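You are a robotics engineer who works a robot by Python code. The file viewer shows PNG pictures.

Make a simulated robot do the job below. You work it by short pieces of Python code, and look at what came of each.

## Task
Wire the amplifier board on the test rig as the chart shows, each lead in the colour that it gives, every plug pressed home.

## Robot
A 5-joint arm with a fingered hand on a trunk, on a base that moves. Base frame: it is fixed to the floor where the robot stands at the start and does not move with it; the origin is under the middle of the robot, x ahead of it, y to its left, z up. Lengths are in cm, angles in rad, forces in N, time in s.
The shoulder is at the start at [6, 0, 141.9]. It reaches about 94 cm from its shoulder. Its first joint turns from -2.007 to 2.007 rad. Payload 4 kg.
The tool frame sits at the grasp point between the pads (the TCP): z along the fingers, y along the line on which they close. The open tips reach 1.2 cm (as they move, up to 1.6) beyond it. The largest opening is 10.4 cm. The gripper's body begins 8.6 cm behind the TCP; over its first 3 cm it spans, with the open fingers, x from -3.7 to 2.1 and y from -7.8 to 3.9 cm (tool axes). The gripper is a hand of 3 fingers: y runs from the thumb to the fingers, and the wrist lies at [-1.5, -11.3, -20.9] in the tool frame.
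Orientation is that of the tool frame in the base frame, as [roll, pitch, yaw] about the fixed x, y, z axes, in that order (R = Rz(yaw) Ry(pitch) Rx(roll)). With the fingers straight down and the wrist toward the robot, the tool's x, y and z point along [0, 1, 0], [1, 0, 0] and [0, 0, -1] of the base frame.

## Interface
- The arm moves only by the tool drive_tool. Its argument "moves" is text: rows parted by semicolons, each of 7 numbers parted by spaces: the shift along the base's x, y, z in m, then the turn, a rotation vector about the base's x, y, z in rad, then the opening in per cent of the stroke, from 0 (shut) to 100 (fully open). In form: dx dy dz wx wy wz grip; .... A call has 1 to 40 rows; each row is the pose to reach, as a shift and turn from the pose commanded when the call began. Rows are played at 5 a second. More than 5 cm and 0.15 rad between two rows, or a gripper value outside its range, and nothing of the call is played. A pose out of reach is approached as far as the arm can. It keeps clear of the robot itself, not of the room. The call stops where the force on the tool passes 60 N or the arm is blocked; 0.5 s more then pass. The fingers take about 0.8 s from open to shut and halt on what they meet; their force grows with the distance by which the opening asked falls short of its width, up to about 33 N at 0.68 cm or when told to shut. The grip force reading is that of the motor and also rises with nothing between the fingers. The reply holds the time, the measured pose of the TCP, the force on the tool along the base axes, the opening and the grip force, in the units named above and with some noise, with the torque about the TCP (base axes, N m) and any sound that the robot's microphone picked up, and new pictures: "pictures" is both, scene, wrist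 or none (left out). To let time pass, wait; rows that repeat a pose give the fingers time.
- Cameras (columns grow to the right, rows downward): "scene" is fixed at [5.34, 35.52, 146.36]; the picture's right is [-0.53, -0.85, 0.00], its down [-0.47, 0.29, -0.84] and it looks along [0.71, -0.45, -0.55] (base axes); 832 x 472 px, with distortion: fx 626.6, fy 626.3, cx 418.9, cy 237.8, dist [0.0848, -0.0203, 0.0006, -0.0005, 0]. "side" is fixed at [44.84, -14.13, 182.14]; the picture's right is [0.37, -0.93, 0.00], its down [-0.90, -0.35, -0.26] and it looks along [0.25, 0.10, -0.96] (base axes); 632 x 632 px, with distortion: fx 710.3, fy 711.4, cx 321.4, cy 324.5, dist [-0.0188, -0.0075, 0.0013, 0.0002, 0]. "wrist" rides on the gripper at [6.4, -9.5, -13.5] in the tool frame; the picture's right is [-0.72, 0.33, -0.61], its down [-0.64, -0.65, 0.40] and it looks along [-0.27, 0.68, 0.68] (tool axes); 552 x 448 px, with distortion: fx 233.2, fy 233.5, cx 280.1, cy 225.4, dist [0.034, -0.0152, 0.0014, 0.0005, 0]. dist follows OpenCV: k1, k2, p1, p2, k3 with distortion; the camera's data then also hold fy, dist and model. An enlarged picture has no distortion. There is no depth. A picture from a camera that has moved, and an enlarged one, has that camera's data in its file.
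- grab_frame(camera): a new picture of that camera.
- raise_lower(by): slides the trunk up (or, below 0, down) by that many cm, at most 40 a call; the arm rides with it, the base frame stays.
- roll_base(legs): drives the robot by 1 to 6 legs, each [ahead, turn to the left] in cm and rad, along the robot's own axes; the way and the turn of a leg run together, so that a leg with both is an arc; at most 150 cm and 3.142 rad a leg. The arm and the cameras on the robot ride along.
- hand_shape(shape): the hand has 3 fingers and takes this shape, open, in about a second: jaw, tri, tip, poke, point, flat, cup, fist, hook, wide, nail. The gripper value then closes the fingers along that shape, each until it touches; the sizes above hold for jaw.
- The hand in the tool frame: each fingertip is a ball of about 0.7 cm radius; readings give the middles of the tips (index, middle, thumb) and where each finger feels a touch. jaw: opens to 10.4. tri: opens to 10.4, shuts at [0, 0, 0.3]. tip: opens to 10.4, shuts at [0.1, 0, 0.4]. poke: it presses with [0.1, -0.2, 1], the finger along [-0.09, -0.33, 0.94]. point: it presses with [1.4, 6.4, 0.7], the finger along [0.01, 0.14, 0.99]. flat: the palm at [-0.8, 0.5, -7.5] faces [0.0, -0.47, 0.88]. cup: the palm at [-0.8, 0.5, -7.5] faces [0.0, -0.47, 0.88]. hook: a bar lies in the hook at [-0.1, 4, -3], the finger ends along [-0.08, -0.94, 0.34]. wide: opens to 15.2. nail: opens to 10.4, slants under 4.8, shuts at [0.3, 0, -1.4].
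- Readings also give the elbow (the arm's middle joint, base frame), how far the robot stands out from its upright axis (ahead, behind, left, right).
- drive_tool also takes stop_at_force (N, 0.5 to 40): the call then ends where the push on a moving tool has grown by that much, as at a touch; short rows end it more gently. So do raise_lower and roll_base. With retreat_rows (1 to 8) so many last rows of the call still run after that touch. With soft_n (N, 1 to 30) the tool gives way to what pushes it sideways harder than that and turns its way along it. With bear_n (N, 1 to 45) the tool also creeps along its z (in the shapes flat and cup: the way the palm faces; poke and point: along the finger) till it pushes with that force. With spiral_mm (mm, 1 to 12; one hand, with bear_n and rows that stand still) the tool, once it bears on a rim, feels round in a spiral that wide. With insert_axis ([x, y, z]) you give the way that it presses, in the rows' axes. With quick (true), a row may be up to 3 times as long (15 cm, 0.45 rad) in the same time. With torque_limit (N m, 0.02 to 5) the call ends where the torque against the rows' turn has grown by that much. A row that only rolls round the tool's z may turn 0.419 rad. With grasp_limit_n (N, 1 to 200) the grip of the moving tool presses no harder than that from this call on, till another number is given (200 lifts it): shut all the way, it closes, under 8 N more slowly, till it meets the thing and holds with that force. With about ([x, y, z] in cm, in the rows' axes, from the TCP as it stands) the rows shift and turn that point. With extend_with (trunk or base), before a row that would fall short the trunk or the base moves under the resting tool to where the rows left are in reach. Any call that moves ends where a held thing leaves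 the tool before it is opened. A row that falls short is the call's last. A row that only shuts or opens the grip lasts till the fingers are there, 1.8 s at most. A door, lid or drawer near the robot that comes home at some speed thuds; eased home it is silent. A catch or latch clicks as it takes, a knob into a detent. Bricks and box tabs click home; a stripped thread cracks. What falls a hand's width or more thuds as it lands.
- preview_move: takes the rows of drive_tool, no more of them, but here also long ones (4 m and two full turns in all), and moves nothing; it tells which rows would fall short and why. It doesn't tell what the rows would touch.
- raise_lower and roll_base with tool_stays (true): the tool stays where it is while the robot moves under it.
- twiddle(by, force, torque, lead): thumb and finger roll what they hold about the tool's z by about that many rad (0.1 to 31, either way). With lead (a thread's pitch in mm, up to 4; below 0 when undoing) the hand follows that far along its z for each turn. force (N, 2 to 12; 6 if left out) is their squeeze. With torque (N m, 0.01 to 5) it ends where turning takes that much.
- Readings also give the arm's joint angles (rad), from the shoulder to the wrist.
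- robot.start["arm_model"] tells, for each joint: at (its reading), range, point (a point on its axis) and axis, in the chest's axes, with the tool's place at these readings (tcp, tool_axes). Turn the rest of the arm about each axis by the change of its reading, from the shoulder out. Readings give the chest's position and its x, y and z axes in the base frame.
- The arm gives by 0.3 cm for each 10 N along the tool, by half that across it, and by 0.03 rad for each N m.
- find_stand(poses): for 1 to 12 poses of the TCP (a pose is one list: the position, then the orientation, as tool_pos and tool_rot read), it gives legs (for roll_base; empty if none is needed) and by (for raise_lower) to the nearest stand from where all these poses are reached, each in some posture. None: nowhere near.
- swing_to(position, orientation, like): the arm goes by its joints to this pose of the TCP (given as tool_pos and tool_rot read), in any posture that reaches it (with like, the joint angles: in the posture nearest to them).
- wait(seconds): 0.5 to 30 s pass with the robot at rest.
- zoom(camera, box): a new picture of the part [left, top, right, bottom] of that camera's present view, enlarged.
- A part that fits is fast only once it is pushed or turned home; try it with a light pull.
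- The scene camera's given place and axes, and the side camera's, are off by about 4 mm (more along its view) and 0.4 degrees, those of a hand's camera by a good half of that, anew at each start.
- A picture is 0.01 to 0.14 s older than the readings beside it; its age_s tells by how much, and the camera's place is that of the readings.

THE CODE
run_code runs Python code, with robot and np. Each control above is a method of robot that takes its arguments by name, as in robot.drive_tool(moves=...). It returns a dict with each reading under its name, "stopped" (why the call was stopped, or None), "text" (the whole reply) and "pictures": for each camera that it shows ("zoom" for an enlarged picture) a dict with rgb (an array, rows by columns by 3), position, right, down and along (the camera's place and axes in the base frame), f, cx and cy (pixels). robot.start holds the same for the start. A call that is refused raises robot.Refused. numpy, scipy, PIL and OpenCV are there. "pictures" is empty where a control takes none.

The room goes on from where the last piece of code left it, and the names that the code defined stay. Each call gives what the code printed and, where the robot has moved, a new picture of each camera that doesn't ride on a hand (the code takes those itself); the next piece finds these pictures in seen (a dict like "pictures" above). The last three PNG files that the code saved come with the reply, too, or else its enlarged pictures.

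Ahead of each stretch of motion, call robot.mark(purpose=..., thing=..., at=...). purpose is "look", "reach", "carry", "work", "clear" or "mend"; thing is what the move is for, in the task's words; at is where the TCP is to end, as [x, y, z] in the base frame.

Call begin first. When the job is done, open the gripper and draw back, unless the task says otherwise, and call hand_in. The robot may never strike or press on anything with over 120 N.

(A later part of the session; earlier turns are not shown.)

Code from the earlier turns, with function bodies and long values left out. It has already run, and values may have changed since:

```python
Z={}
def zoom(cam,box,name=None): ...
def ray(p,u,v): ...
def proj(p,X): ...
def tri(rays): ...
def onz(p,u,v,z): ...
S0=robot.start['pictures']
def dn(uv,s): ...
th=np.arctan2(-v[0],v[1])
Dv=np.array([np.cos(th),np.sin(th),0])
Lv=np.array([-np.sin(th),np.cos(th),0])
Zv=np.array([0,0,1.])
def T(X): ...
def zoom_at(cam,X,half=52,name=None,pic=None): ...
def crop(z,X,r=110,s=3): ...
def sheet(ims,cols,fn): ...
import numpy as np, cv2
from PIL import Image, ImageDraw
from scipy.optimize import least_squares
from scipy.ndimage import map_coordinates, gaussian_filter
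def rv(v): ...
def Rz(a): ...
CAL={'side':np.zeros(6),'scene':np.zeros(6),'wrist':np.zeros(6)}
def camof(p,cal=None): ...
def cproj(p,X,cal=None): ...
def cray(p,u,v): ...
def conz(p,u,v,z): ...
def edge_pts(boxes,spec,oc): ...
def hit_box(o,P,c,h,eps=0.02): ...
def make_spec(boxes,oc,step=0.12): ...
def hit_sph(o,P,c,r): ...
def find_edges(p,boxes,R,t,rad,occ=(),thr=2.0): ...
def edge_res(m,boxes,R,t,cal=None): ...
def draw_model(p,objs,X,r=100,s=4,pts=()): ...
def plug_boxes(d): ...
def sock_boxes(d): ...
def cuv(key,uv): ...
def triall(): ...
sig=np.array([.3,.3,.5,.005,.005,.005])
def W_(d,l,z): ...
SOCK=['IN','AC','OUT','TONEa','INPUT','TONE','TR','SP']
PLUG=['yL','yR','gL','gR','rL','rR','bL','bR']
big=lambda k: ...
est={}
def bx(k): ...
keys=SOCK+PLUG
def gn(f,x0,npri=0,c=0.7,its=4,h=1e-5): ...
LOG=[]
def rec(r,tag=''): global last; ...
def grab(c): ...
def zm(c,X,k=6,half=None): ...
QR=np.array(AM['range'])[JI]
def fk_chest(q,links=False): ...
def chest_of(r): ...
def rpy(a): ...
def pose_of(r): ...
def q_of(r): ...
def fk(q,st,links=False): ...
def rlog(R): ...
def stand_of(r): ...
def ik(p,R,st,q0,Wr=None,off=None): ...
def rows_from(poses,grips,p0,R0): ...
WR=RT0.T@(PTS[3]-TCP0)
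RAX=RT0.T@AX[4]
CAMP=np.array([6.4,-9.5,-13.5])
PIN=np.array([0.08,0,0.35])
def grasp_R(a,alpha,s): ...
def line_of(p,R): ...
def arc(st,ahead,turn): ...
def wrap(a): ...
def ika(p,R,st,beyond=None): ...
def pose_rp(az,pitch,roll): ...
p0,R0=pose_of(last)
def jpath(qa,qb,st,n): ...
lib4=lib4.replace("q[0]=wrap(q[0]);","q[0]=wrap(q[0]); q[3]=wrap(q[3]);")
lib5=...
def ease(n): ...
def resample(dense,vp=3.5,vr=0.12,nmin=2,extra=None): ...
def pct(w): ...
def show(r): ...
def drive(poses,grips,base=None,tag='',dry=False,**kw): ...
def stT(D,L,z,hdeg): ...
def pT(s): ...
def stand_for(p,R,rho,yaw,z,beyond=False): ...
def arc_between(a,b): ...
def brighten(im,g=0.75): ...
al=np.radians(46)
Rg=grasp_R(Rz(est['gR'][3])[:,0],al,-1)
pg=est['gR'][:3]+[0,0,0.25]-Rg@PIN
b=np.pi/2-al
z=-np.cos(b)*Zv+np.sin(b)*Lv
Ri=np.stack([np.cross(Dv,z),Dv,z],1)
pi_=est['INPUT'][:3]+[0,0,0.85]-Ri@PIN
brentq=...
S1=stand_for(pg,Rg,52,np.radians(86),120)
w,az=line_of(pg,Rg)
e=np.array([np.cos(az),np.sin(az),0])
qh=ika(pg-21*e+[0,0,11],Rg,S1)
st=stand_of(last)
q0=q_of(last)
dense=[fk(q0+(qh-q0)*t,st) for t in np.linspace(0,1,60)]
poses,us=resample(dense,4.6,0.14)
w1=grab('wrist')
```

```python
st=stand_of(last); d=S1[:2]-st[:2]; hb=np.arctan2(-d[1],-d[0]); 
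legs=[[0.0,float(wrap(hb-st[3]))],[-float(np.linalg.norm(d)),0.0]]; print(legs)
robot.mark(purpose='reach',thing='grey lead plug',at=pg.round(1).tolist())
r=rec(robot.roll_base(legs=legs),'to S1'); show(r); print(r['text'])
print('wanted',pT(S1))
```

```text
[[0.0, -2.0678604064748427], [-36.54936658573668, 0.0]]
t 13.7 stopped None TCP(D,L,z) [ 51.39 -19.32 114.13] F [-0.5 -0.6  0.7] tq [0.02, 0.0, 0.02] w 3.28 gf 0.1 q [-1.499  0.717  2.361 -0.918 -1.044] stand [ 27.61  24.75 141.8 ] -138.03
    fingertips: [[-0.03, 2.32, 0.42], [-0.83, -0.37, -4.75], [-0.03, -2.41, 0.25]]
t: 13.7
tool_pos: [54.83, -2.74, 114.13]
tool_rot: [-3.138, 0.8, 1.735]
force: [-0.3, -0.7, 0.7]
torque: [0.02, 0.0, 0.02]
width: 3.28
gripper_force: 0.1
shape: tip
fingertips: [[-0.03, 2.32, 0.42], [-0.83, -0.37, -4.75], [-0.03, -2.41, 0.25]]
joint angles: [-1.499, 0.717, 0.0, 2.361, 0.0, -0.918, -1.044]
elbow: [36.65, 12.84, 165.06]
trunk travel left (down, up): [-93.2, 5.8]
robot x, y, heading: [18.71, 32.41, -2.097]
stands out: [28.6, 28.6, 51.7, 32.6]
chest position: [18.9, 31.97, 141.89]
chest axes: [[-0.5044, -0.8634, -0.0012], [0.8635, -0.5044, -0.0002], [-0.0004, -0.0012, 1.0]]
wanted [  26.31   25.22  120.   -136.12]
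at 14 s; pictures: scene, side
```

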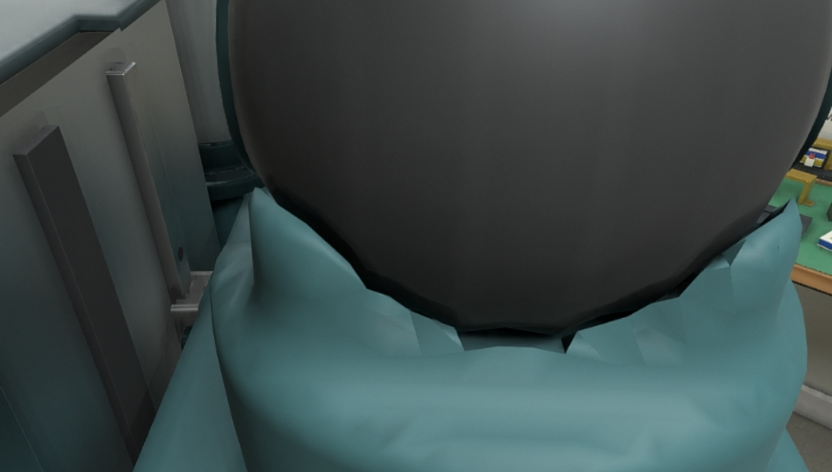

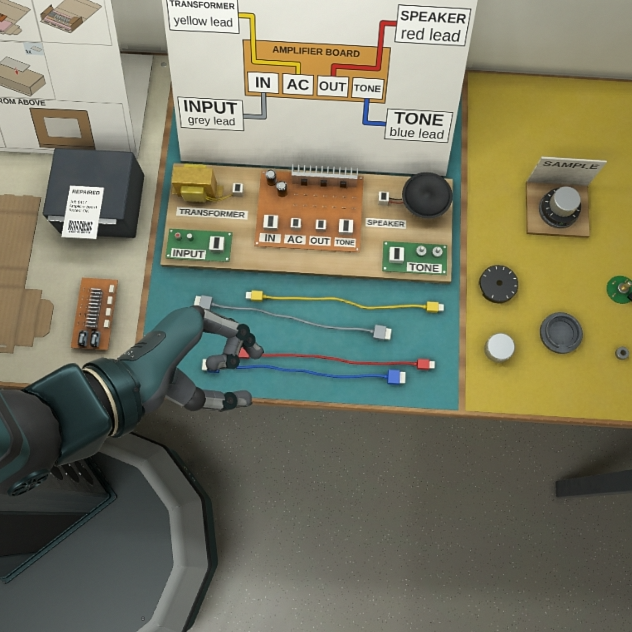

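```python
lib6=r'''
def zoom_on(p,X,k=6):
    c=p['cam']; H,W=p['rgb'].shape[:2]; u,v=cproj(p,X)[0]
    o,R=camof(p)
    if (X-o)@R[:,2]<1 or not(8<u<W-8 and 8<v<H-8): return None
    hw=W/2/k; hh=H/2/k
    u=min(max(u,hw),W-hw); v=min(max(v,hh),H-hh)
    z=robot.zoom(camera=c,box=[int(round(b)) for b in (u-hw,v-hh,u+hw,v+hh)])['pictures']['zoom']; z['cam']=c; return z
def coarse(p,boxes,R,t,rng=40,occ=()):
    o,_=camof(p); oc=R.T@(o-t); spec=make_spec(boxes,oc); W=edge_pts(boxes,spec,oc)@R.T+t
    keep=np.ones(len(spec),bool)
    for c,r in occ: keep&=~hit_sph(o,W,np.array(c),r)
    dirs=np.eye(3)[[s[1] for s in spec]]@R.T
    uv=cproj(p,W); tg=cproj(p,W+0.05*dirs)-uv; tg/=np.linalg.norm(tg,axis=1)[:,None]; nr=np.stack([-tg[:,1],tg[:,0]],1)
    g=np.stack([gaussian_filter(p['rgb'][...,k].astype(float),1.3) for k in range(3)],-1); gy,gx=np.gradient(g,axis=(0,1))
    pad=rng+400; gx=np.pad(gx,((pad,pad),(pad,pad),(0,0))); gy=np.pad(gy,((pad,pad),(pad,pad),(0,0)))
    S=np.zeros((2*rng+1,2*rng+1)); n=0
    for (u,v),m,kp in zip(np.round(uv).astype(int),nr,keep):
        if not kp or abs(u-300)>600 or abs(v-220)>550: continue
        sl=(slice(v+pad-rng,v+pad+rng+1),slice(u+pad-rng,u+pad+rng+1))
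        if gx[sl].shape[:2]!=S.shape: continue
        a=np.linalg.norm(gx[sl]*m[0]+gy[sl]*m[1],axis=-1); b=np.linalg.norm(-gx[sl]*m[1]+gy[sl]*m[0],axis=-1)
        S+=np.clip(a-b,0,8); n+=1
    j,i=np.unravel_index(S.argmax(),S.shape); return np.array([i-rng,j-rng]),S.max()/max(n,1)
def edges_shift(p,boxes,R,t,sh,rad,occ=()):
    p['cx']+=sh[0];p['cy']+=sh[1]
    try: m=find_edges(p,boxes,R,t,rad,occ)
    finally: p['cx']-=sh[0];p['cy']-=sh[1]
    return m
'''
open('lib6.py','w').write(lib6); exec(lib6)
WV=[]   # wrist views: (stop, key, picture)
def wrist_views(stop,names,k=6):
    p=grab('wrist'); out=[]
    for n in names:
        z=zoom_on(p,est[n][:3],k)
        if z is not None: out.append((stop,n,z))
    WV.extend(out); return p,out
p,out=wrist_views(0,SOCK+PLUG); print([o[1] for o in out])
Image.fromarray(brighten(p['rgb'])).resize((1104,896),Image.LANCZOS).save('a.png')
HP=[]  # hand pictures from the fixed cameras
HP.append((last,zm('side',np.array(last['tool_pos']),5)))
robot.mark(purpose='reach',thing='grey lead plug',at=pg.round(1).tolist())
r=rec(robot.raise_lower(by=-21.8),'trunk'); show(r)
p,out=wrist_views(1,SOCK+PLUG); print([o[1] for o in out])
Image.fromarray(brighten(p['rgb'])).resize((1104,896),Image.LANCZOS).save('b.png')
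HP.append((last,zm('side',np.array(last['tool_pos']),5)))
z=zm('side',np.array(last['tool_pos'])+W_(-2,6,5),3); Image.fromarray(brighten(z['rgb'])).resize((1000,1000),Image.LANCZOS).save('c.png')
```

```text
['IN', 'AC', 'OUT', 'TONEa', 'INPUT', 'TONE', 'TR', 'SP', 'yL', 'yR', 'gL', 'gR', 'rL', 'rR', 'bR']
t 16.8 stopped None TCP(D,L,z) [ 51.56 -19.33  92.39] F [ 0.5 -0.2  0.2] tq [0.0, 0.0, -0.01] w 3.28 gf 0.1 q [-1.499  0.723  2.36  -0.92  -1.044] stand [ 27.78  24.64 120.29] -137.95
    fingertips: [[-0.03, 2.32, 0.42], [-0.83, -0.37, -4.75], [-0.03, -2.41, 0.25]]
['IN', 'AC', 'OUT', 'TONEa', 'INPUT', 'TONE', 'TR', 'SP', 'yL', 'yR', 'gL', 'gR', 'rL', 'rR', 'bL', 'bR']
at 17 s; pictures: scene, side, a.png, b.png, c.png
```

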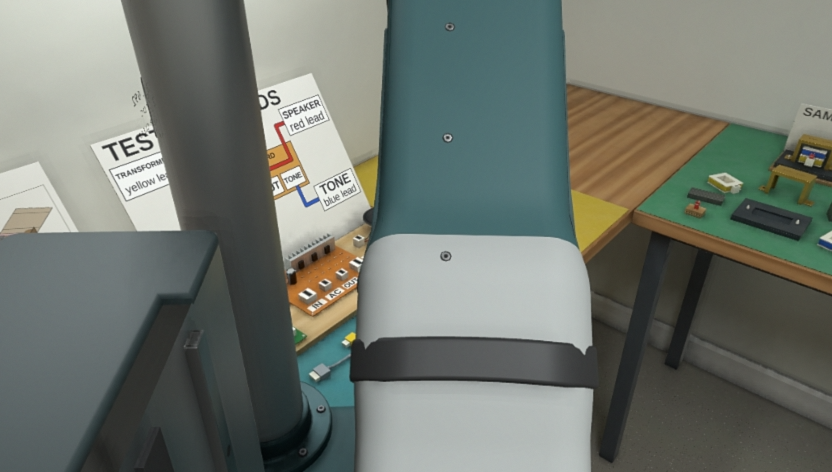

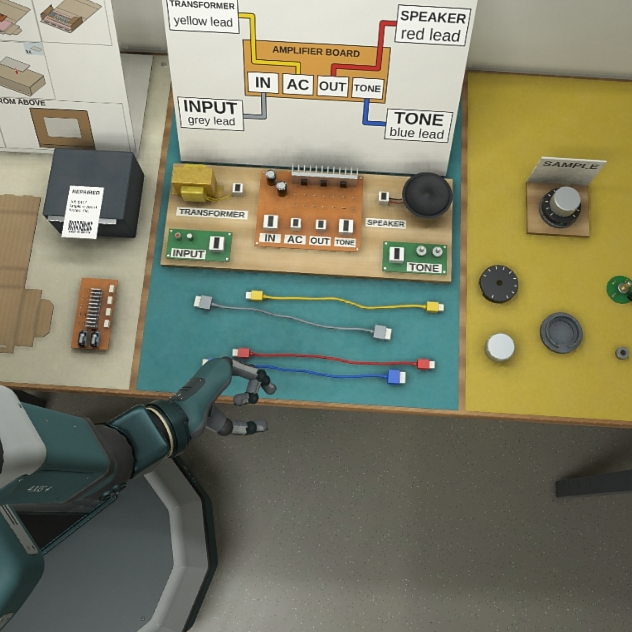

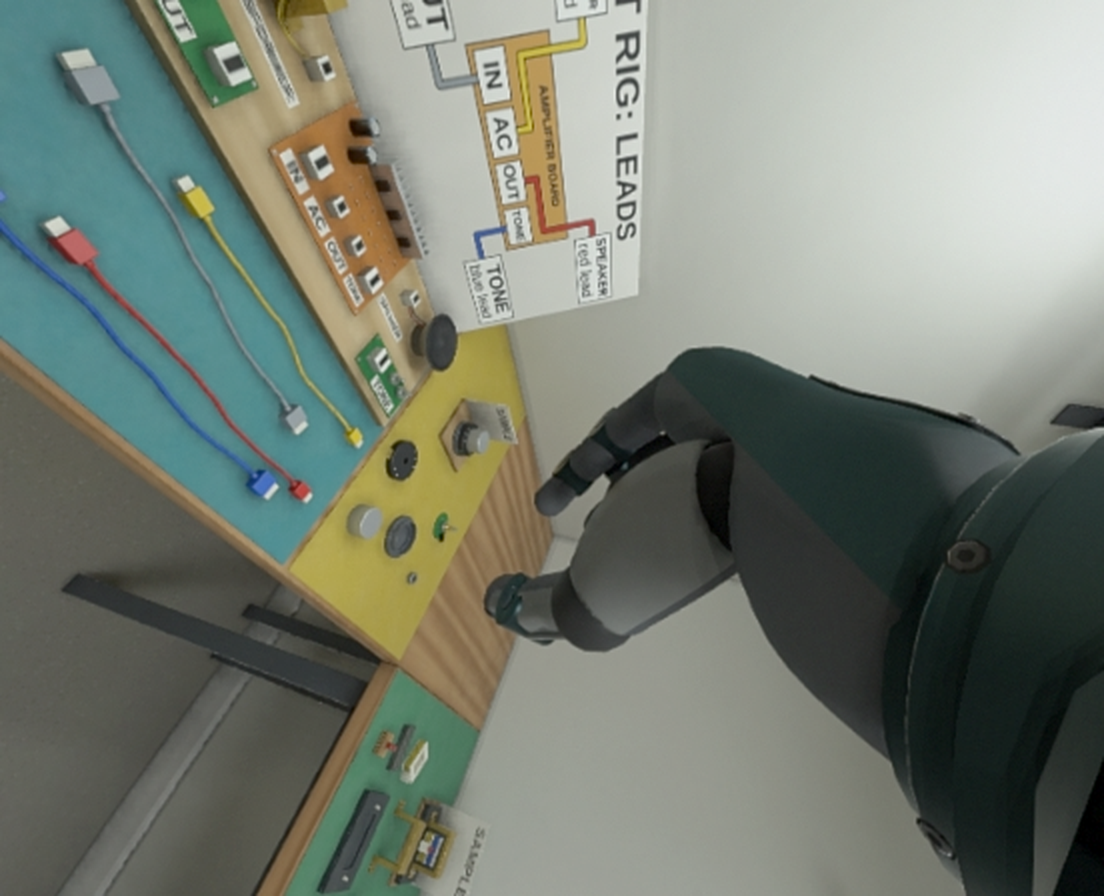

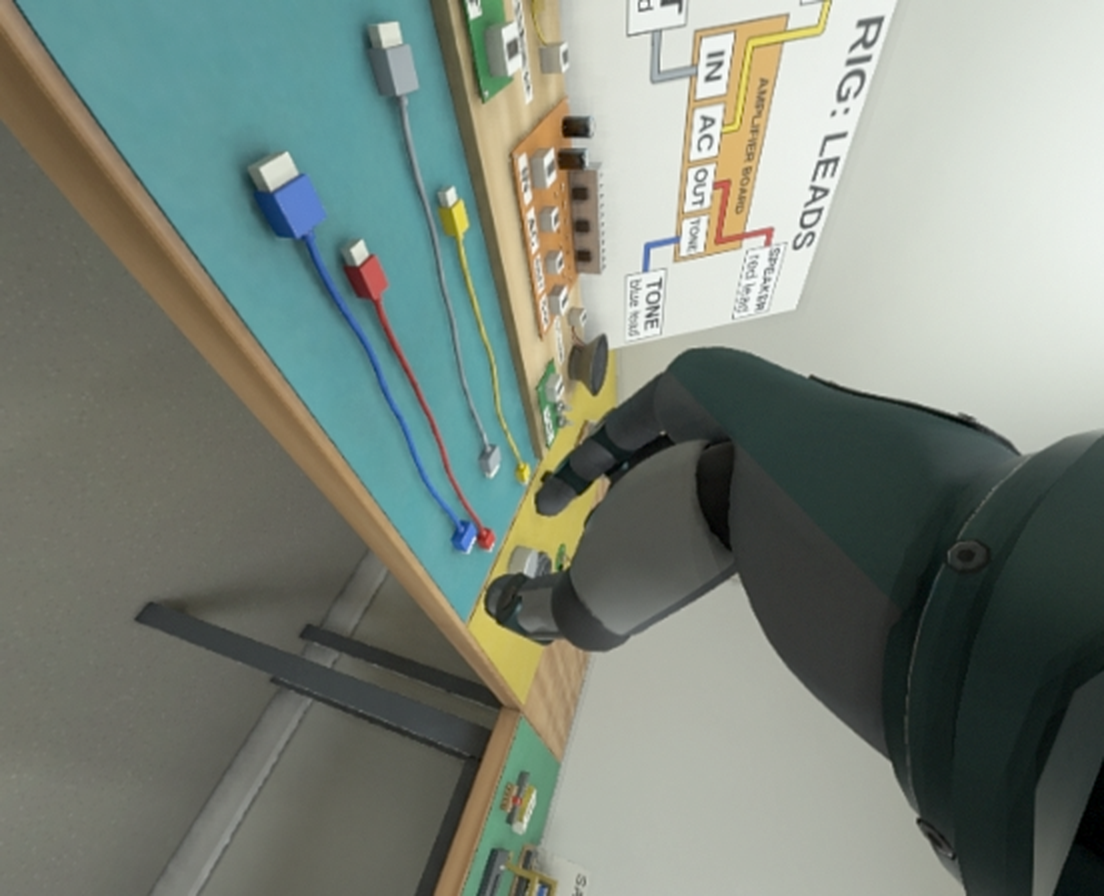

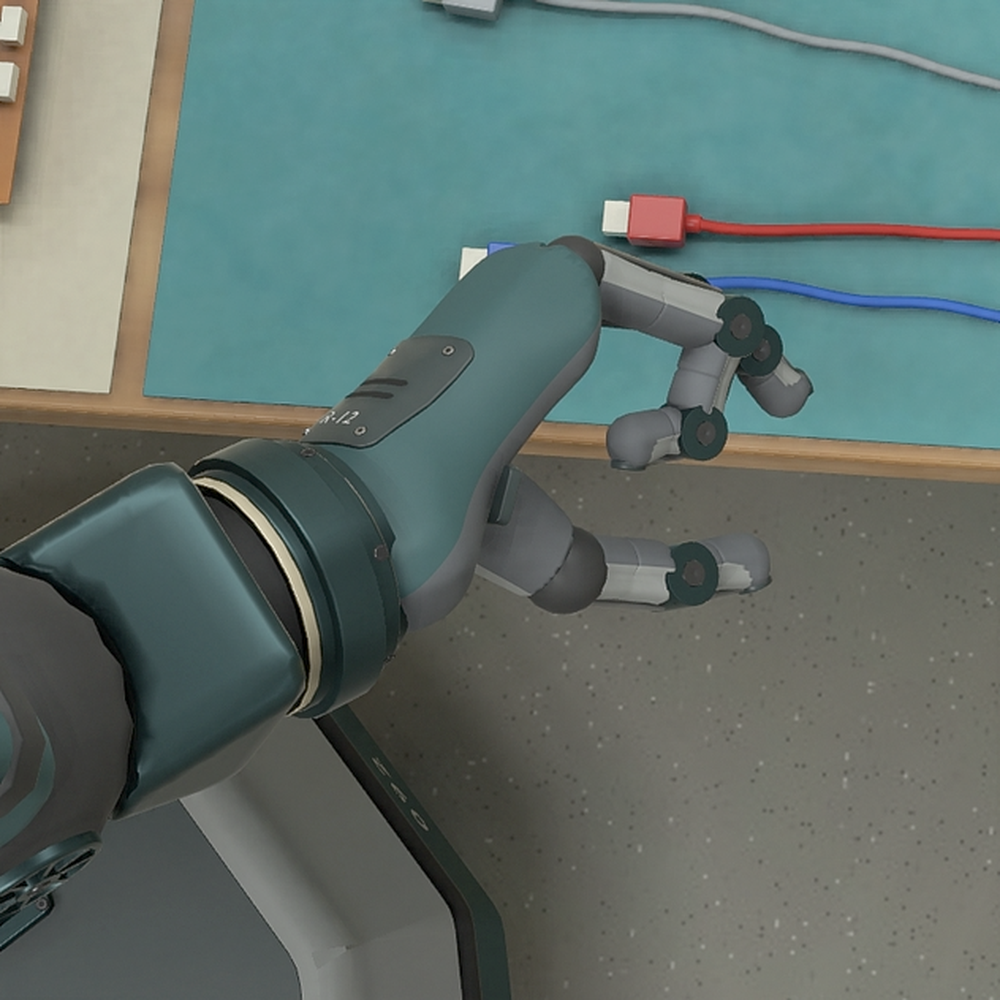

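```python
est0={k:v.copy() for k,v in est.items()}
WM=[]
for stop,k,z in WV:
    sh,scv=coarse(z,bx(k),Rz(est[k][3]),est[k][:3],45)
    WM.append((stop,k,z,sh,scv))
for s in (0,1): print([(k,sh.tolist(),round(scv,1)) for stop,k,z,sh,scv in WM if stop==s])
```

```text
[('IN', [6, 20], np.float64(7.3)), ('AC', [2, 16], np.float64(7.3)), ('OUT', [0, 13], np.float64(7.3)), ('TONEa', [-1, 11], np.float64(7.5)), ('INPUT', [16, 29], np.float64(7.1)), ('TONE', [-4, 6], np.float64(7.3)), ('TR', [7, 28], np.float64(6.9)), ('SP', [-4, 9], np.float64(6.7)), ('yL', [15, 17], np.float64(6.8)), ('yR', [-4, 1], np.float64(7.1)), ('gL', [30, 29], np.float64(6.1)), ('gR', [1, 2], np.float64(6.6)), ('rL', [23, 9], np.float64(6.3)), ('rR', [-4, -1], np.float64(7.1)), ('bR', [0, -2], np.float64(7.0))]
[('IN', [-14, 32], np.float64(7.0)), ('AC', [-14, 24], np.float64(7.4)), ('OUT', [-14, 19], np.float64(7.2)), ('TONEa', [-14, 15], np.float64(7.2)), ('INPUT', [-10, 45], np.float64(5.4)), ('TONE', [-14, 10], np.float64(6.8)), ('TR', [-12, 43], np.float64(6.6)), ('SP', [-14, 14], np.float64(6.1)), ('yL', [-6, 28], np.float64(6.1)), ('yR', [-14, 3], np.float64(6.9)), ('gL', [1, 45], np.float64(3.4)), ('gR', [-13, 2], np.float64(6.5)), ('rL', [4, 26], np.float64(5.0)), ('rR', [-15, -2], np.float64(7.1)), ('bL', [13, 32], np.float64(4.8)), ('bR', [-13, -3], np.float64(6.7))]
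at 17 s; pictures: none, as the robot has not moved
```

```python
def thin(m,n):
    for q in('spec','uv','nr','wt'): m[q]=m[q][::n]
    return m
FM={k:[thin(find_edges(Z[c+k],bx(k),Rz(est[k][3]),est[k][:3],2),3) for c in('sd_','sc_')] for k in keys}
good=[(s,k,z,sh) for s,k,z,sh,scv in WM if scv>5.9 and abs(sh).max()<45]
WMS=[(s,k,thin(edges_shift(z,bx(k),Rz(est[k][3]),est[k][:3],sh,4),3)) for s,k,z,sh in good]
sigw=np.array([.18,.18,.28,.003,.003,.003]); sigs=np.array([.04,.04,.04,.0012,.0012,.0012])
STOPC={}
EXTRA=[]   # further residual functions (fingertips, touches)
def bundle(its=2):
    stops=sorted({s for s,k,m in WMS})
    x0=np.r_[CAL['side'],CAL['scene'],CAL['wrist'],est['IN'][2],est['yL'][2],est['IN'][3],np.concatenate([est[k][[0,1,3]] for k in keys]),np.concatenate([STOPC.get(s,np.zeros(6)) for s in stops])]
    n0=21+3*len(keys)
    def un(x):
        CAL['side']=x[:6];CAL['scene']=x[6:12];CAL['wrist']=x[12:18]
        for i,k in enumerate(keys):
            q=x[21+3*i:24+3*i]; est[k]=np.array([q[0],q[1],x[18] if k in SOCK else x[19], x[20] if k in SOCK else q[2]])
        for i,s in enumerate(stops): STOPC[s]=x[n0+6*i:n0+6*i+6]
    allm=[(None,k,m) for k in keys for m in FM[k]]+WMS
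    for s,k,m in allm: m['P']=edge_pts(bx(k),m['spec'],m['oc'])
    def f(x):
        un(x); out=[]
        for s,k,m in allm:
            cal=None if s is None else CAL['wrist']+STOPC[s]
            out.append(((cproj(m['p'],m['P']@Rz(est[k][3]).T+est[k][:3],cal)-m['uv'])*m['nr']).sum(1)*m['wt'])
        ex=[g() for g in EXTRA]
        f.npri=18+6*len(stops)+sum(len(e) for e in ex)
        return np.concatenate(out+ex+[x[:6]/sig,x[6:12]/sig,x[12:18]/sigw]+[STOPC[s]/sigs for s in stops])
    f(x0)
    x,res,C=gn(f,x0,f.npri,c=8,its=1); x,res,C=gn(f,x,f.npri,c=1.0,its=its)
    print('median px',np.median(abs(res)).round(2),'priors',res[-f.npri:].round(1)); print('sd of IN xy, z',np.sqrt(np.diag(C))[[21,22,18]])
    return x
x=bundle()
WMS=[(s,k,thin(find_edges(z,bx(k),Rz(est[k][3]),est[k][:3],3),3)) for s,k,z,sh in good]
x=bundle()
print(CAL)
for k in keys: print(k,T(est[k][:3]),np.degrees(est[k][3]-th).round(1),T(est[k][:3]-est0[k][:3]))
def tips(r):
    p,R=pose_of(r); return [p+R@np.array(t) for t in r['fingertips']]
ims=[draw_model(z,[],np.array(r['tool_pos']),200,2,[(t,0.7) for t in tips(r)]) for r,z in HP]
sheet(ims,2,'a.png')
```

```text
median px 0.23 priors [ 0.6 -0.3  0.6 -0.7  1.   1.2 -0.5  0.3  1.3 -0.6  0.5  0.   0.3  0.4 -1.3  0.7  1.4 -1.1 -0.4  0.5  0.8  0.  -0.1  0.3  0.5 -0.4 -1.   0.3  0.6 -0.7]
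sd of IN xy, z [0.186 0.193 0.163]
median px 0.22 priors [ 0.7 -0.2  0.5 -0.7  0.9  1.2 -0.5  0.3  1.2 -0.6  0.5 -0.   0.2  0.3 -1.3  0.6  1.5 -1.1 -0.4  0.5  0.6  0.   0.   0.3  0.5 -0.4 -0.7  0.2  0.6 -0.7]
sd of IN xy, z [0.186 0.193 0.163]
{'side': array([ 0.221, -0.069,  0.267, -0.003,  0.005,  0.006]), 'scene': array([-0.154,  0.077,  0.613, -0.003,  0.003, -0.   ]), 'wrist': array([ 0.043,  0.051, -0.372,  0.002,  0.005, -0.003])}
IN [ 80.887 -17.446  82.654] -0.3 [ 0.26  -0.495 -0.344]
AC [ 80.873 -21.238  82.654] -0.3 [ 0.242 -0.494 -0.344]
OUT [ 80.867 -25.029  82.654] -0.3 [ 0.229 -0.496 -0.344]
TONEa [ 80.855 -28.818  82.654] -0.3 [ 0.213 -0.497 -0.344]
INPUT [76.92  -9.656 82.654] -0.3 [ 0.289 -0.476 -0.344]
TONE [ 76.844 -36.589  82.654] -0.3 [ 0.179 -0.484 -0.344]
TR [ 86.089 -11.977  82.654] -0.3 [ 0.285 -0.515 -0.344]
SP [ 86.022 -34.327  82.654] -0.3 [ 0.195 -0.52  -0.344]
yL [ 69.711 -16.121  80.341] 89.6 [ 0.258 -0.448 -0.346]
yR [ 69.571 -42.365  80.341] -90.3 [ 0.153 -0.456 -0.346]
gL [68.175 -8.585 80.341] 83.4 [ 0.292 -0.435 -0.346]
gR [ 65.187 -34.67   80.341] -96.9 [ 0.186 -0.435 -0.346]
rL [ 60.877 -14.939  80.341] 89.9 [ 0.264 -0.409 -0.346]
rR [ 60.798 -41.182  80.341] -90.1 [ 0.15  -0.414 -0.346]
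bL [ 58.817 -10.708  80.341] 89.3 [ 0.277 -0.399 -0.346]
bR [ 58.662 -36.962  80.341] -90.5 [ 0.168 -0.408 -0.346]
at 17 s; pictures: a.png
```

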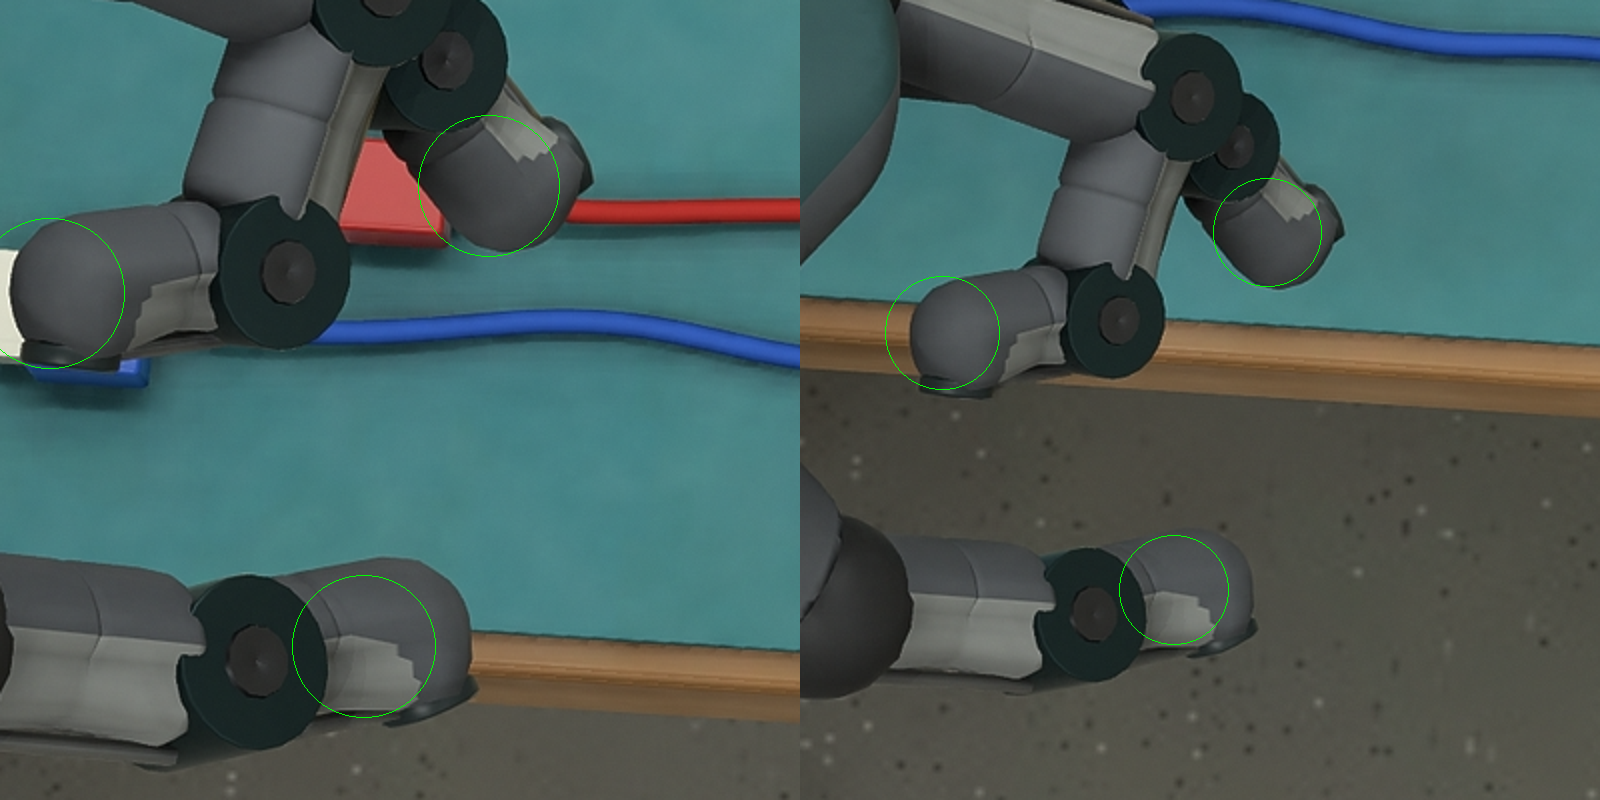

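```python
TIE=[]
for (r,z),pts in zip(HP,[[(510,181),(85,291),(395,634)],[(482,235),(167,333),(394,588)]]):
    u,v=np.round(cproj(z,np.array(r['tool_pos']))[0]).astype(int)
    for t,(a,b) in zip(tips(r),pts):
        TIE.append((z,t,np.array([(a+.5)/2-.5+u-200,(b+.5)/2-.5+v-200]),0.06))
def tie_res():
    return np.concatenate([(cproj(z,t)[0]-uv)*np.linalg.norm(t-z['position'])/z['f']/s for z,t,uv,s in TIE])
EXTRA[:]=[tie_res]
x=bundle(); print(CAL)
for k in ['gR','INPUT']: print(k,T(est[k][:3]),np.degrees(est[k][3]-th).round(1))
p=grab('wrist'); zw=zoom_on(p,np.array(last['tool_pos']),4); zw['rgb']=brighten(zw['rgb'],0.6)
draw_model(zw,[],np.array(last['tool_pos']),200,3,[(t,0.7) for t in tips(last)]).save('a.png')
```

```text
median px 0.22 priors [ 1.   0.2 -0.9 -0.3 -0.7  1.3  1.  -0.9 -0.7 -0.4 -0.1  0.1 -0.2  0.1  0.3 -0.5  1.   1.1 -0.8  0.3  0.7 -0.6  0.4  0.   0.6 -0.2 -2.2  0.7  1.6 -1.1 -0.4
  0.5  0.5  0.   0.   0.3  0.5 -0.5 -0.8  0.2  0.6 -0.7]
sd of IN xy, z [0.052 0.074 0.152]
{'side': array([-0.062,  0.026,  0.152, -0.002,  0.005,  0.006]), 'scene': array([-0.239,  0.096,  0.372, -0.003,  0.002,  0.   ]), 'wrist': array([ 0.108, -0.029, -0.608,  0.002,  0.005, -0.003])}
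gR [ 65.145 -34.434  80.461] -96.9
INPUT [76.875 -9.421 82.776] -0.3
at 17 s; pictures: a.png
```

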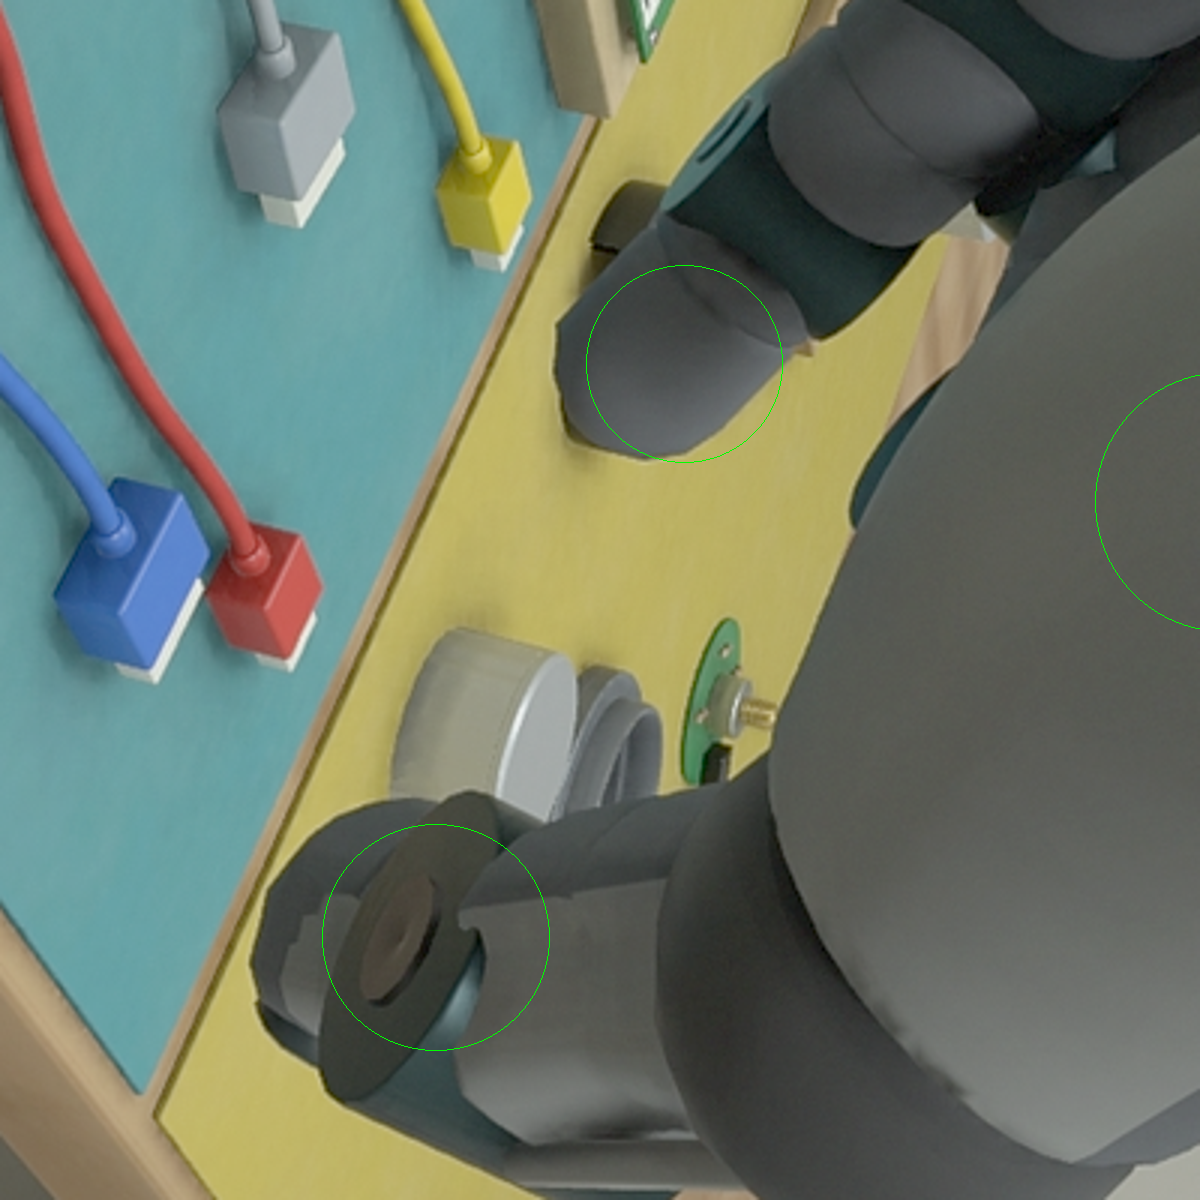

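```python
u,v=np.round(cproj(zw,np.array(last['tool_pos']))[0]).astype(int)
tp=tips(last)
for t,(a,b) in zip([tp[0],tp[2]],[(655,360),(385,935)]):
    TIE.append((zw,t,np.array([(a+.5)/3-.5+u-200,(b+.5)/3-.5+v-200]),0.06))
x=bundle(); print(CAL)
for k in ['gR','INPUT']: print(k,T(est[k][:3]),np.degrees(est[k][3]-th).round(1))
PIN=np.array([-0.03,-0.03,0.33])
lib7=r'''
def shoulder(st): return st[:3]+Rz(st[3])@np.array([6,0,0.])
def plane_err(p,R,st):
    w,az=line_of(p,R); d=w-shoulder(st); e=np.arctan2(d[1],d[0])-az
    return (e+np.pi/2)%np.pi-np.pi/2
def on_manifold(p,R,st,off=PIN,Wr=None,q0=None):
    """nearest reachable pose that keeps the tool point off at p"""
    q0=ika(p-R@off,R,st) if q0 is None else q0
    q,e,er=ik(p,R,st,q0,Wr,off); a,B=fk(q,st); return (a,B),q,e,er
def spline(wps,n=80):
    """smooth path through joint waypoints"""
    from scipy.interpolate import PchipInterpolator
    wps=np.array(wps); d=np.r_[0,np.cumsum(np.linalg.norm(np.diff(wps,axis=0)*[1.5,1.5,1,0.6,0.4],axis=1)+1e-6)]
    return PchipInterpolator(d,wps)(np.linspace(0,d[-1],n))
def bez(P,n=60):
    P=[np.array(p,float) for p in P]; out=[]
    for t in np.linspace(0,1,n):
        Q=list(P)
        while len(Q)>1: Q=[a+(b-a)*t for a,b in zip(Q[:-1],Q[1:])]
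        out.append(Q[0])
    return out
def cart_path(pts,q0,q1,st,us=None,off=PIN):
    """the pinch point follows pts; the roll axis' pitch and the roll go evenly from q0's to q1's"""
    def pr(q):
        p,R=fk(q,st); w=p+R@WR; d=(w-shoulder(st))*[1,1,0]; e=d/np.linalg.norm(d); r=R@RAX; return np.arctan2(-r[2],r@e)%(2*np.pi) if r@e<0 else np.arctan2(-r[2],r@e)
    a0,a1=pr(q0),pr(q1); us=np.linspace(0,1,len(pts)) if us is None else us; q=q0.copy(); out=[];qs=[]
    for P,u in zip(pts,us):
        q[4]=q0[4]+(q1[4]-q0[4])*u; a=a0+(a1-a0)*u
        def f(x):
            qq=np.r_[x,q[4]]; p,R=fk(qq,st); return np.r_[p+R@off-P,30*(pr(qq)-a)]
        r=least_squares(f,q[:4],method='lm'); q[:4]=r.x
        if np.abs(r.fun).max()>0.05 or (q<QR[:,0]-.03).any() or (q>QR[:,1]+.03).any(): print('path trouble',round(u,2),r.fun.round(2),q)
        out.append(fk(q,st)); qs.append(q.copy())
    return out,np.array(qs)
'''
open('lib7.py','w').write(lib7); exec(lib7)
st=stand_of(last); a=Rz(est['gR'][3])[:,0]; pc=est['gR'][:3]+[0,0,0.26]
al=brentq(lambda al:plane_err(pc-grasp_R(a,al,-1)@PIN,grasp_R(a,al,-1),st),0.5,1.1); print('alpha',np.degrees(al))
Rg=grasp_R(a,al,-1)
(pp,Rp),q1,e,er=on_manifold(pc+[0,0,3],Rg,st); print(q1,e,er)
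p0,R0=pose_of(last); P0_=p0+R0@PIN
dense,qs=cart_path(bez([P0_,pc+[0,0,9],pc+[0,0,3]]),q_of(last),q1,st)
poses,us=resample(dense,3.5,0.12)
robot.mark(purpose='reach',thing='grey lead plug',at=(pc-Rg@PIN).round(1).tolist())
r=drive(poses,pct(3.3),tag='pre gR')
print(T(pose_of(last)[0]-poses[-1][0]), rlog(pose_of(last)[1]@poses[-1][1].T))
p,out=wrist_views(2,['gR','yR','rR','TONE','TONEa','OUT','AC','SP','IN'])
zs=zm('side',est['gR'][:3]); zw=[z for s,k,z in out if k=='gR'][0]
tp=[(t,rr) for t,rr in zip(tips(last),(0.7,0.7,0.76))]
ob=[(bx('gR'),Rz(est['gR'][3]),est['gR'][:3])]
zw2=zoom_on(p,est['gR'][:3]+[0,0,1.5],3); zw2['rgb']=brighten(zw2['rgb'])
sheet([draw_model(zs,ob,est['gR'][:3]+[0,0,1],200,2,tp),draw_model(zw2,ob,est['gR'][:3]+[0,0,1.5],200,2,tp)],2,'a.png')
```

```text
median px 0.22 priors [ 1.   0.5 -0.8 -0.1 -0.7  1.3  1.  -0.6 -0.6 -0.2 -0.1  0.2 -0.2 -0.2  1.4 -0.6 -0.1  0.2 -0.1 -0.3  1.   1.2 -0.7 -0.3  0.5 -0.6  0.4  0.   1.8  0.1 -2.3
  0.8  1.6 -1.1 -0.7  0.8  0.4 -0.1 -0.2  0.4  0.3 -0.2 -1.   0.1  0.4 -0.7]
sd of IN xy, z [0.047 0.068 0.058]
{'side': array([-0.03 ,  0.06 , -0.044, -0.002,  0.005,  0.006]), 'scene': array([-0.219, -0.099,  0.261, -0.003,  0.002,  0.   ]), 'wrist': array([ 0.33 ,  0.013, -0.655,  0.002,  0.005, -0.003])}
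gR [ 65.136 -34.446  80.685] -96.9
INPUT [76.868 -9.437 83.   ] -0.3
alpha 46.30116437019563
[-1.523  1.164  1.541 -0.551 -1.049] 4.094910091328687e-07 [-0.  0. -0.]
t 19.2 stopped None TCP(D,L,z) [ 65.18 -33.96  84.05] F [-0.1 -0.1 -0.7] tq [0.02, 0.01, 0.0] w 3.28 gf 0.0 q [-1.524  1.162  1.543 -0.552 -1.045] stand [ 27.74  24.88 120.06] -138.03
    fingertips: [[-0.03, 2.32, 0.42], [-0.83, -0.37, -4.75], [-0.03, -2.41, 0.25]]
    joints allow a turn about the tool's z of: [0.0, 0.0]
[-0.016  0.228 -0.102] [ 0.002 -0.001 -0.002]
at 19 s; pictures: scene, side, a.png
```

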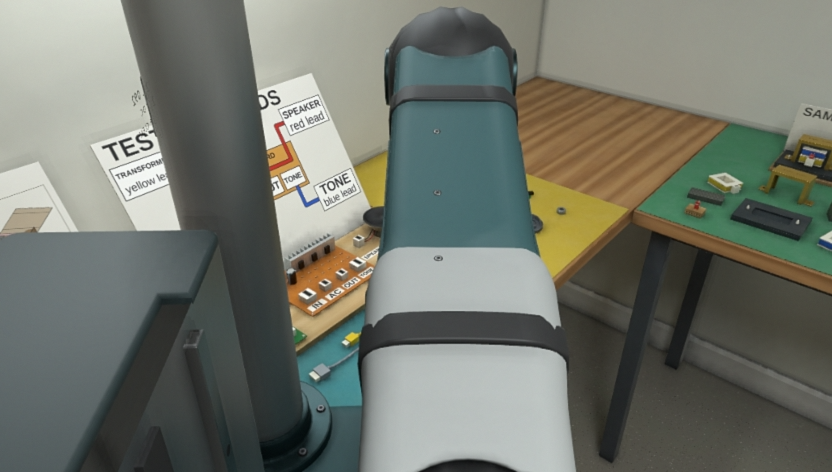

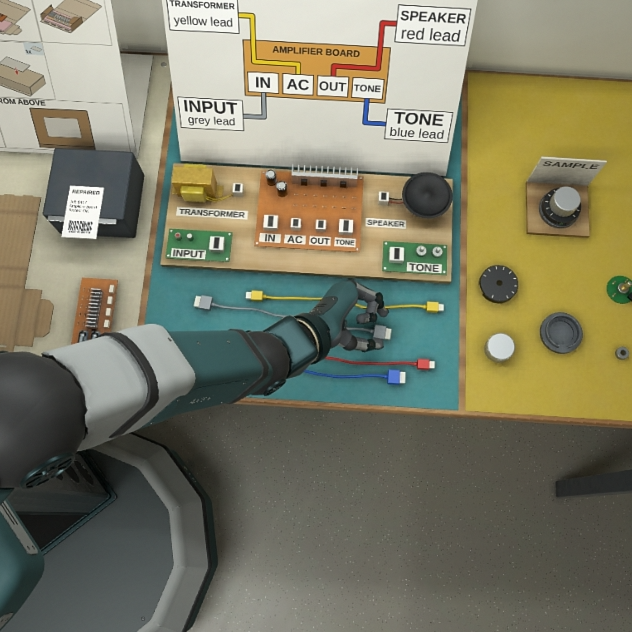

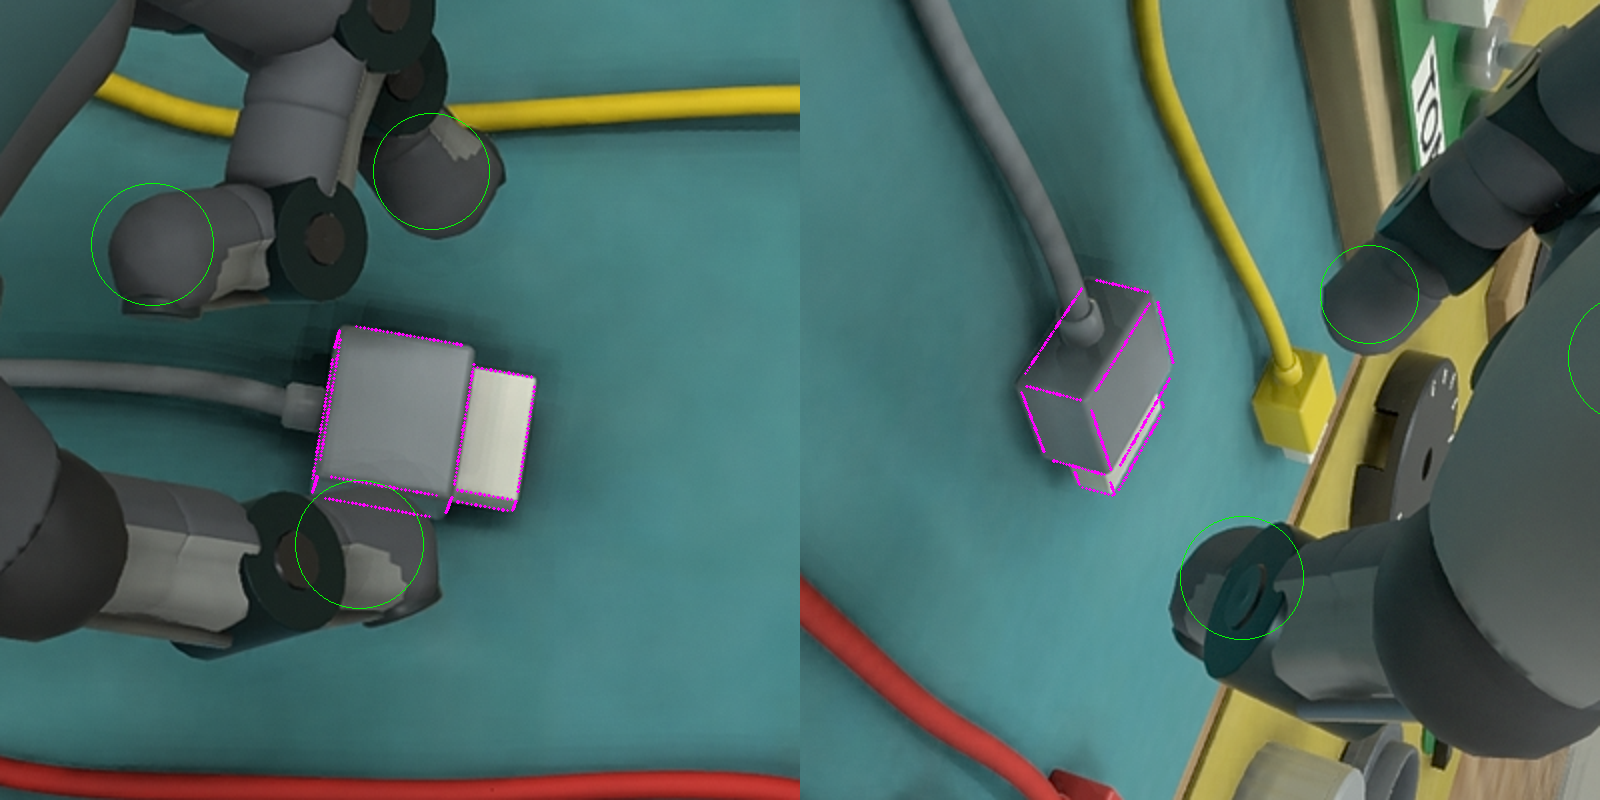

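```python
g=robot.grab_frame(camera='wrist'); print({k:v for k,v in g.items() if k!='pictures'})
ps=[]
for i in range(6):
    p=grab('wrist'); ps.append(np.r_[p['position'],p['along']])
print(np.array(ps))
p0,R0=pose_of(last); print(p0+R0@CAMP)
for tag,rr in LOG: 
    p0_,R0_=pose_of(rr); c,Rc=chest_of(rr); a,B=fk_chest(q_of(rr)); print(tag,(p0_-(Rc@a+c)).round(2),rlog(R0_@(Rc@B).T).round(4))
for s,k,z in WV:
    if k=='gR':
        rr=[l for t,l in LOG if t==['to S1','trunk','pre gR'][s]][0]; p0_,R0_=pose_of(rr); print(s,R0_.T@(z['position']-p0_),R0_.T@z['along'],R0_.T@z['right'])
z=S0['wrist'];p0_,R0_=pose_of(robot.start);print(R0_.T@(z['position']-p0_),R0_.T@z['along'],R0_.T@z['right'])
```

```text
{'stopped': None, 'text': 'taken', 'taken': ''}
[[60.37  -0.41  88.76   0.797 -0.537 -0.275]
 [60.37  -0.41  88.76   0.797 -0.537 -0.275]
 [60.37  -0.41  88.76   0.797 -0.537 -0.275]
 [60.37  -0.41  88.76   0.797 -0.537 -0.275]
 [60.37  -0.41  88.76   0.797 -0.537 -0.275]
 [60.37  -0.41  88.76   0.797 -0.537 -0.275]]
[60.452 -0.334 88.762]
start [0.1  0.12 0.02] [-0.001 -0.001 -0.   ]
tip [0.09 0.12 0.02] [-0.001 -0.001 -0.   ]
swing [-0.01 -0.    0.01] [-0.002  0.002 -0.001]
to S1 [-0.15 -0.01 -0.07] [0.    0.003 0.   ]
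trunk [ 0.15 -0.08  0.08] [-0.001 -0.     0.002]
pre gR [-0.01  0.09 -0.13] [0.001 0.002 0.   ]
0 [  6.501  -9.416 -13.507] [-0.27   0.683  0.678] [-0.719  0.325 -0.614]
1 [  6.462  -9.492 -13.477] [-0.269  0.683  0.679] [-0.721  0.325 -0.612]
2 [  6.36   -9.594 -13.455] [-0.269  0.683  0.679] [-0.721  0.325 -0.613]
[  6.279  -9.461 -13.501] [-0.268  0.682  0.68 ] [-0.72   0.327 -0.612]
at 19 s; pictures: none, as the robot has not moved
```

```python
MOUNT=[]
def add_mount(r,p):
    p0,R0=pose_of(r); R=np.stack([p['right'],p['down'],p['along']],1); MOUNT.append((R0.T@(p['position']-p0),R0.T@R))
    global RM,PM
    U,_,Vt=np.linalg.svd(sum(m[1] for m in MOUNT)); RM=U@Vt; PM=np.mean([m[0] for m in MOUNT],0)
LG={t:l for t,l in LOG}
add_mount(robot.start,S0['wrist']); add_mount(LG['swing'],w1)
SP_={}
for s,k,z in WV:
    if k=='gR': add_mount(LG[['to S1','trunk','pre gR'][s]],z); SP_[s]=z
print(PM,RM.T)
def tool_from(p):
    R=np.stack([p['right'],p['down'],p['along']],1); U,_,Vt=np.linalg.svd(R); R=U@Vt@RM.T
    return np.array(p['position'])-R@CAMP,R
def tips_from(p,r):
    a,R=tool_from(p); return [a+R@np.array(t) for t in r['fingertips']]
old=TIE[:]; TIE.clear()
for i,(z,t,uv,s) in enumerate(old):
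    stop,f=[(0,0),(0,1),(0,2),(1,0),(1,1),(1,2),(1,0),(1,2)][i]
    TIE.append((z,tips_from(SP_[stop],last)[f],uv,s))
u,v=np.round(cproj(zs,est['gR'][:3]+[0,0,1])[0]).astype(int)
for t,(a,b) in zip(tips_from(SP_[2],last)[:2],[(436,179),(170,250)]):
    TIE.append((zs,t,np.array([(a+.5)/2-.5+u-200,(b+.5)/2-.5+v-200]),0.06))
for s,k,z in WV:
    if s==2:
        sh,scv=coarse(z,bx(k),Rz(est[k][3]),est[k][:3],25); print(k,sh,round(scv,1),end='; ')
        if scv>5.5: good.append((s,k,z,sh)); WMS.append((s,k,thin(edges_shift(z,bx(k),Rz(est[k][3]),est[k][:3],sh,4),3)))
x=bundle()
WMS=[(s,k,thin(find_edges(z,bx(k),Rz(est[k][3]),est[k][:3],3),3)) for s,k,z,sh in good]
x=bundle(); print(CAL,STOPC)
for k in ['gR','INPUT']: print(k,T(est[k][:3]),np.degrees(est[k][3]-th).round(1))
print('tool',T(tool_from(SP_[2])[0]),T(poses[-1][0]))
```

```text
[  6.418  -9.476 -13.477] [[-0.72   0.326 -0.613]
 [-0.64  -0.654  0.404]
 [-0.269  0.683  0.679]]
gR [-4 -3] 6.0; yR [-3 -1] 7.1; rR [-5  0] 7.4; TONE [-2 -1] 7.2; TONEa [-1 -2] 7.5; OUT [ 0 -2] 7.1; SP [ 0 -2] 6.6; median px 0.23 priors [ 0.8 -0.3 -1.  -0.8 -0.8  0.6  1.4 -0.3 -0.2  0.2  0.2  0.5 -0.3 -0.1  1.2 -0.6  0.9  0.1 -1.7  0.7 -0.2 -0.4  0.1 -0.7  0.9  1.1 -0.9 -0.1  0.6 -0.6  0.4
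 -0.1  1.5 -0.1 -2.4  0.9  1.5 -1.4 -0.9  0.4  0.3 -0.2 -0.1  0.7 -0.  -0.4 -1.1  0.1  0.5 -0.2  0.7  0.4  0.2  0.2 -0.2 -0.9]
sd of IN xy, z [0.04  0.04  0.052]
median px 0.23 priors [ 0.8 -0.3 -1.  -0.7 -0.8  0.6  1.3 -0.3 -0.2  0.2  0.2  0.5 -0.3 -0.1  1.2 -0.6  0.9  0.1 -1.7  0.7 -0.2 -0.4  0.  -0.7  1.   1.1 -0.9 -0.   0.6 -0.6  0.4
 -0.1  1.5 -0.1 -2.4  0.9  1.5 -1.4 -0.8  0.4  0.3 -0.2 -0.2  0.6  0.  -0.2 -1.2  0.1  0.5 -0.3  0.5  0.3  0.3  0.1 -0.  -0.8]
sd of IN xy, z [0.04  0.04  0.052]
{'side': array([-0.062, -0.118,  0.018, -0.003,  0.005,  0.005]), 'scene': array([-0.259, -0.013,  0.282, -0.003,  0.002, -0.   ]), 'wrist': array([ 0.268, -0.023, -0.661,  0.003,  0.005, -0.004])} {0: array([-0.031,  0.017,  0.013, -0.   , -0.   ,  0.001]), 1: array([ 0.001, -0.01 , -0.047,  0.   ,  0.001, -0.   ]), 2: array([ 0.018,  0.011,  0.012,  0.   , -0.   , -0.001])}
gR [ 65.14  -34.394  80.603] -96.7
INPUT [76.861 -9.381 82.913] -0.2
tool [ 65.074 -34.013  84.043] [ 65.197 -34.192  84.152]
at 19 s; pictures: none, as the robot has not moved
```

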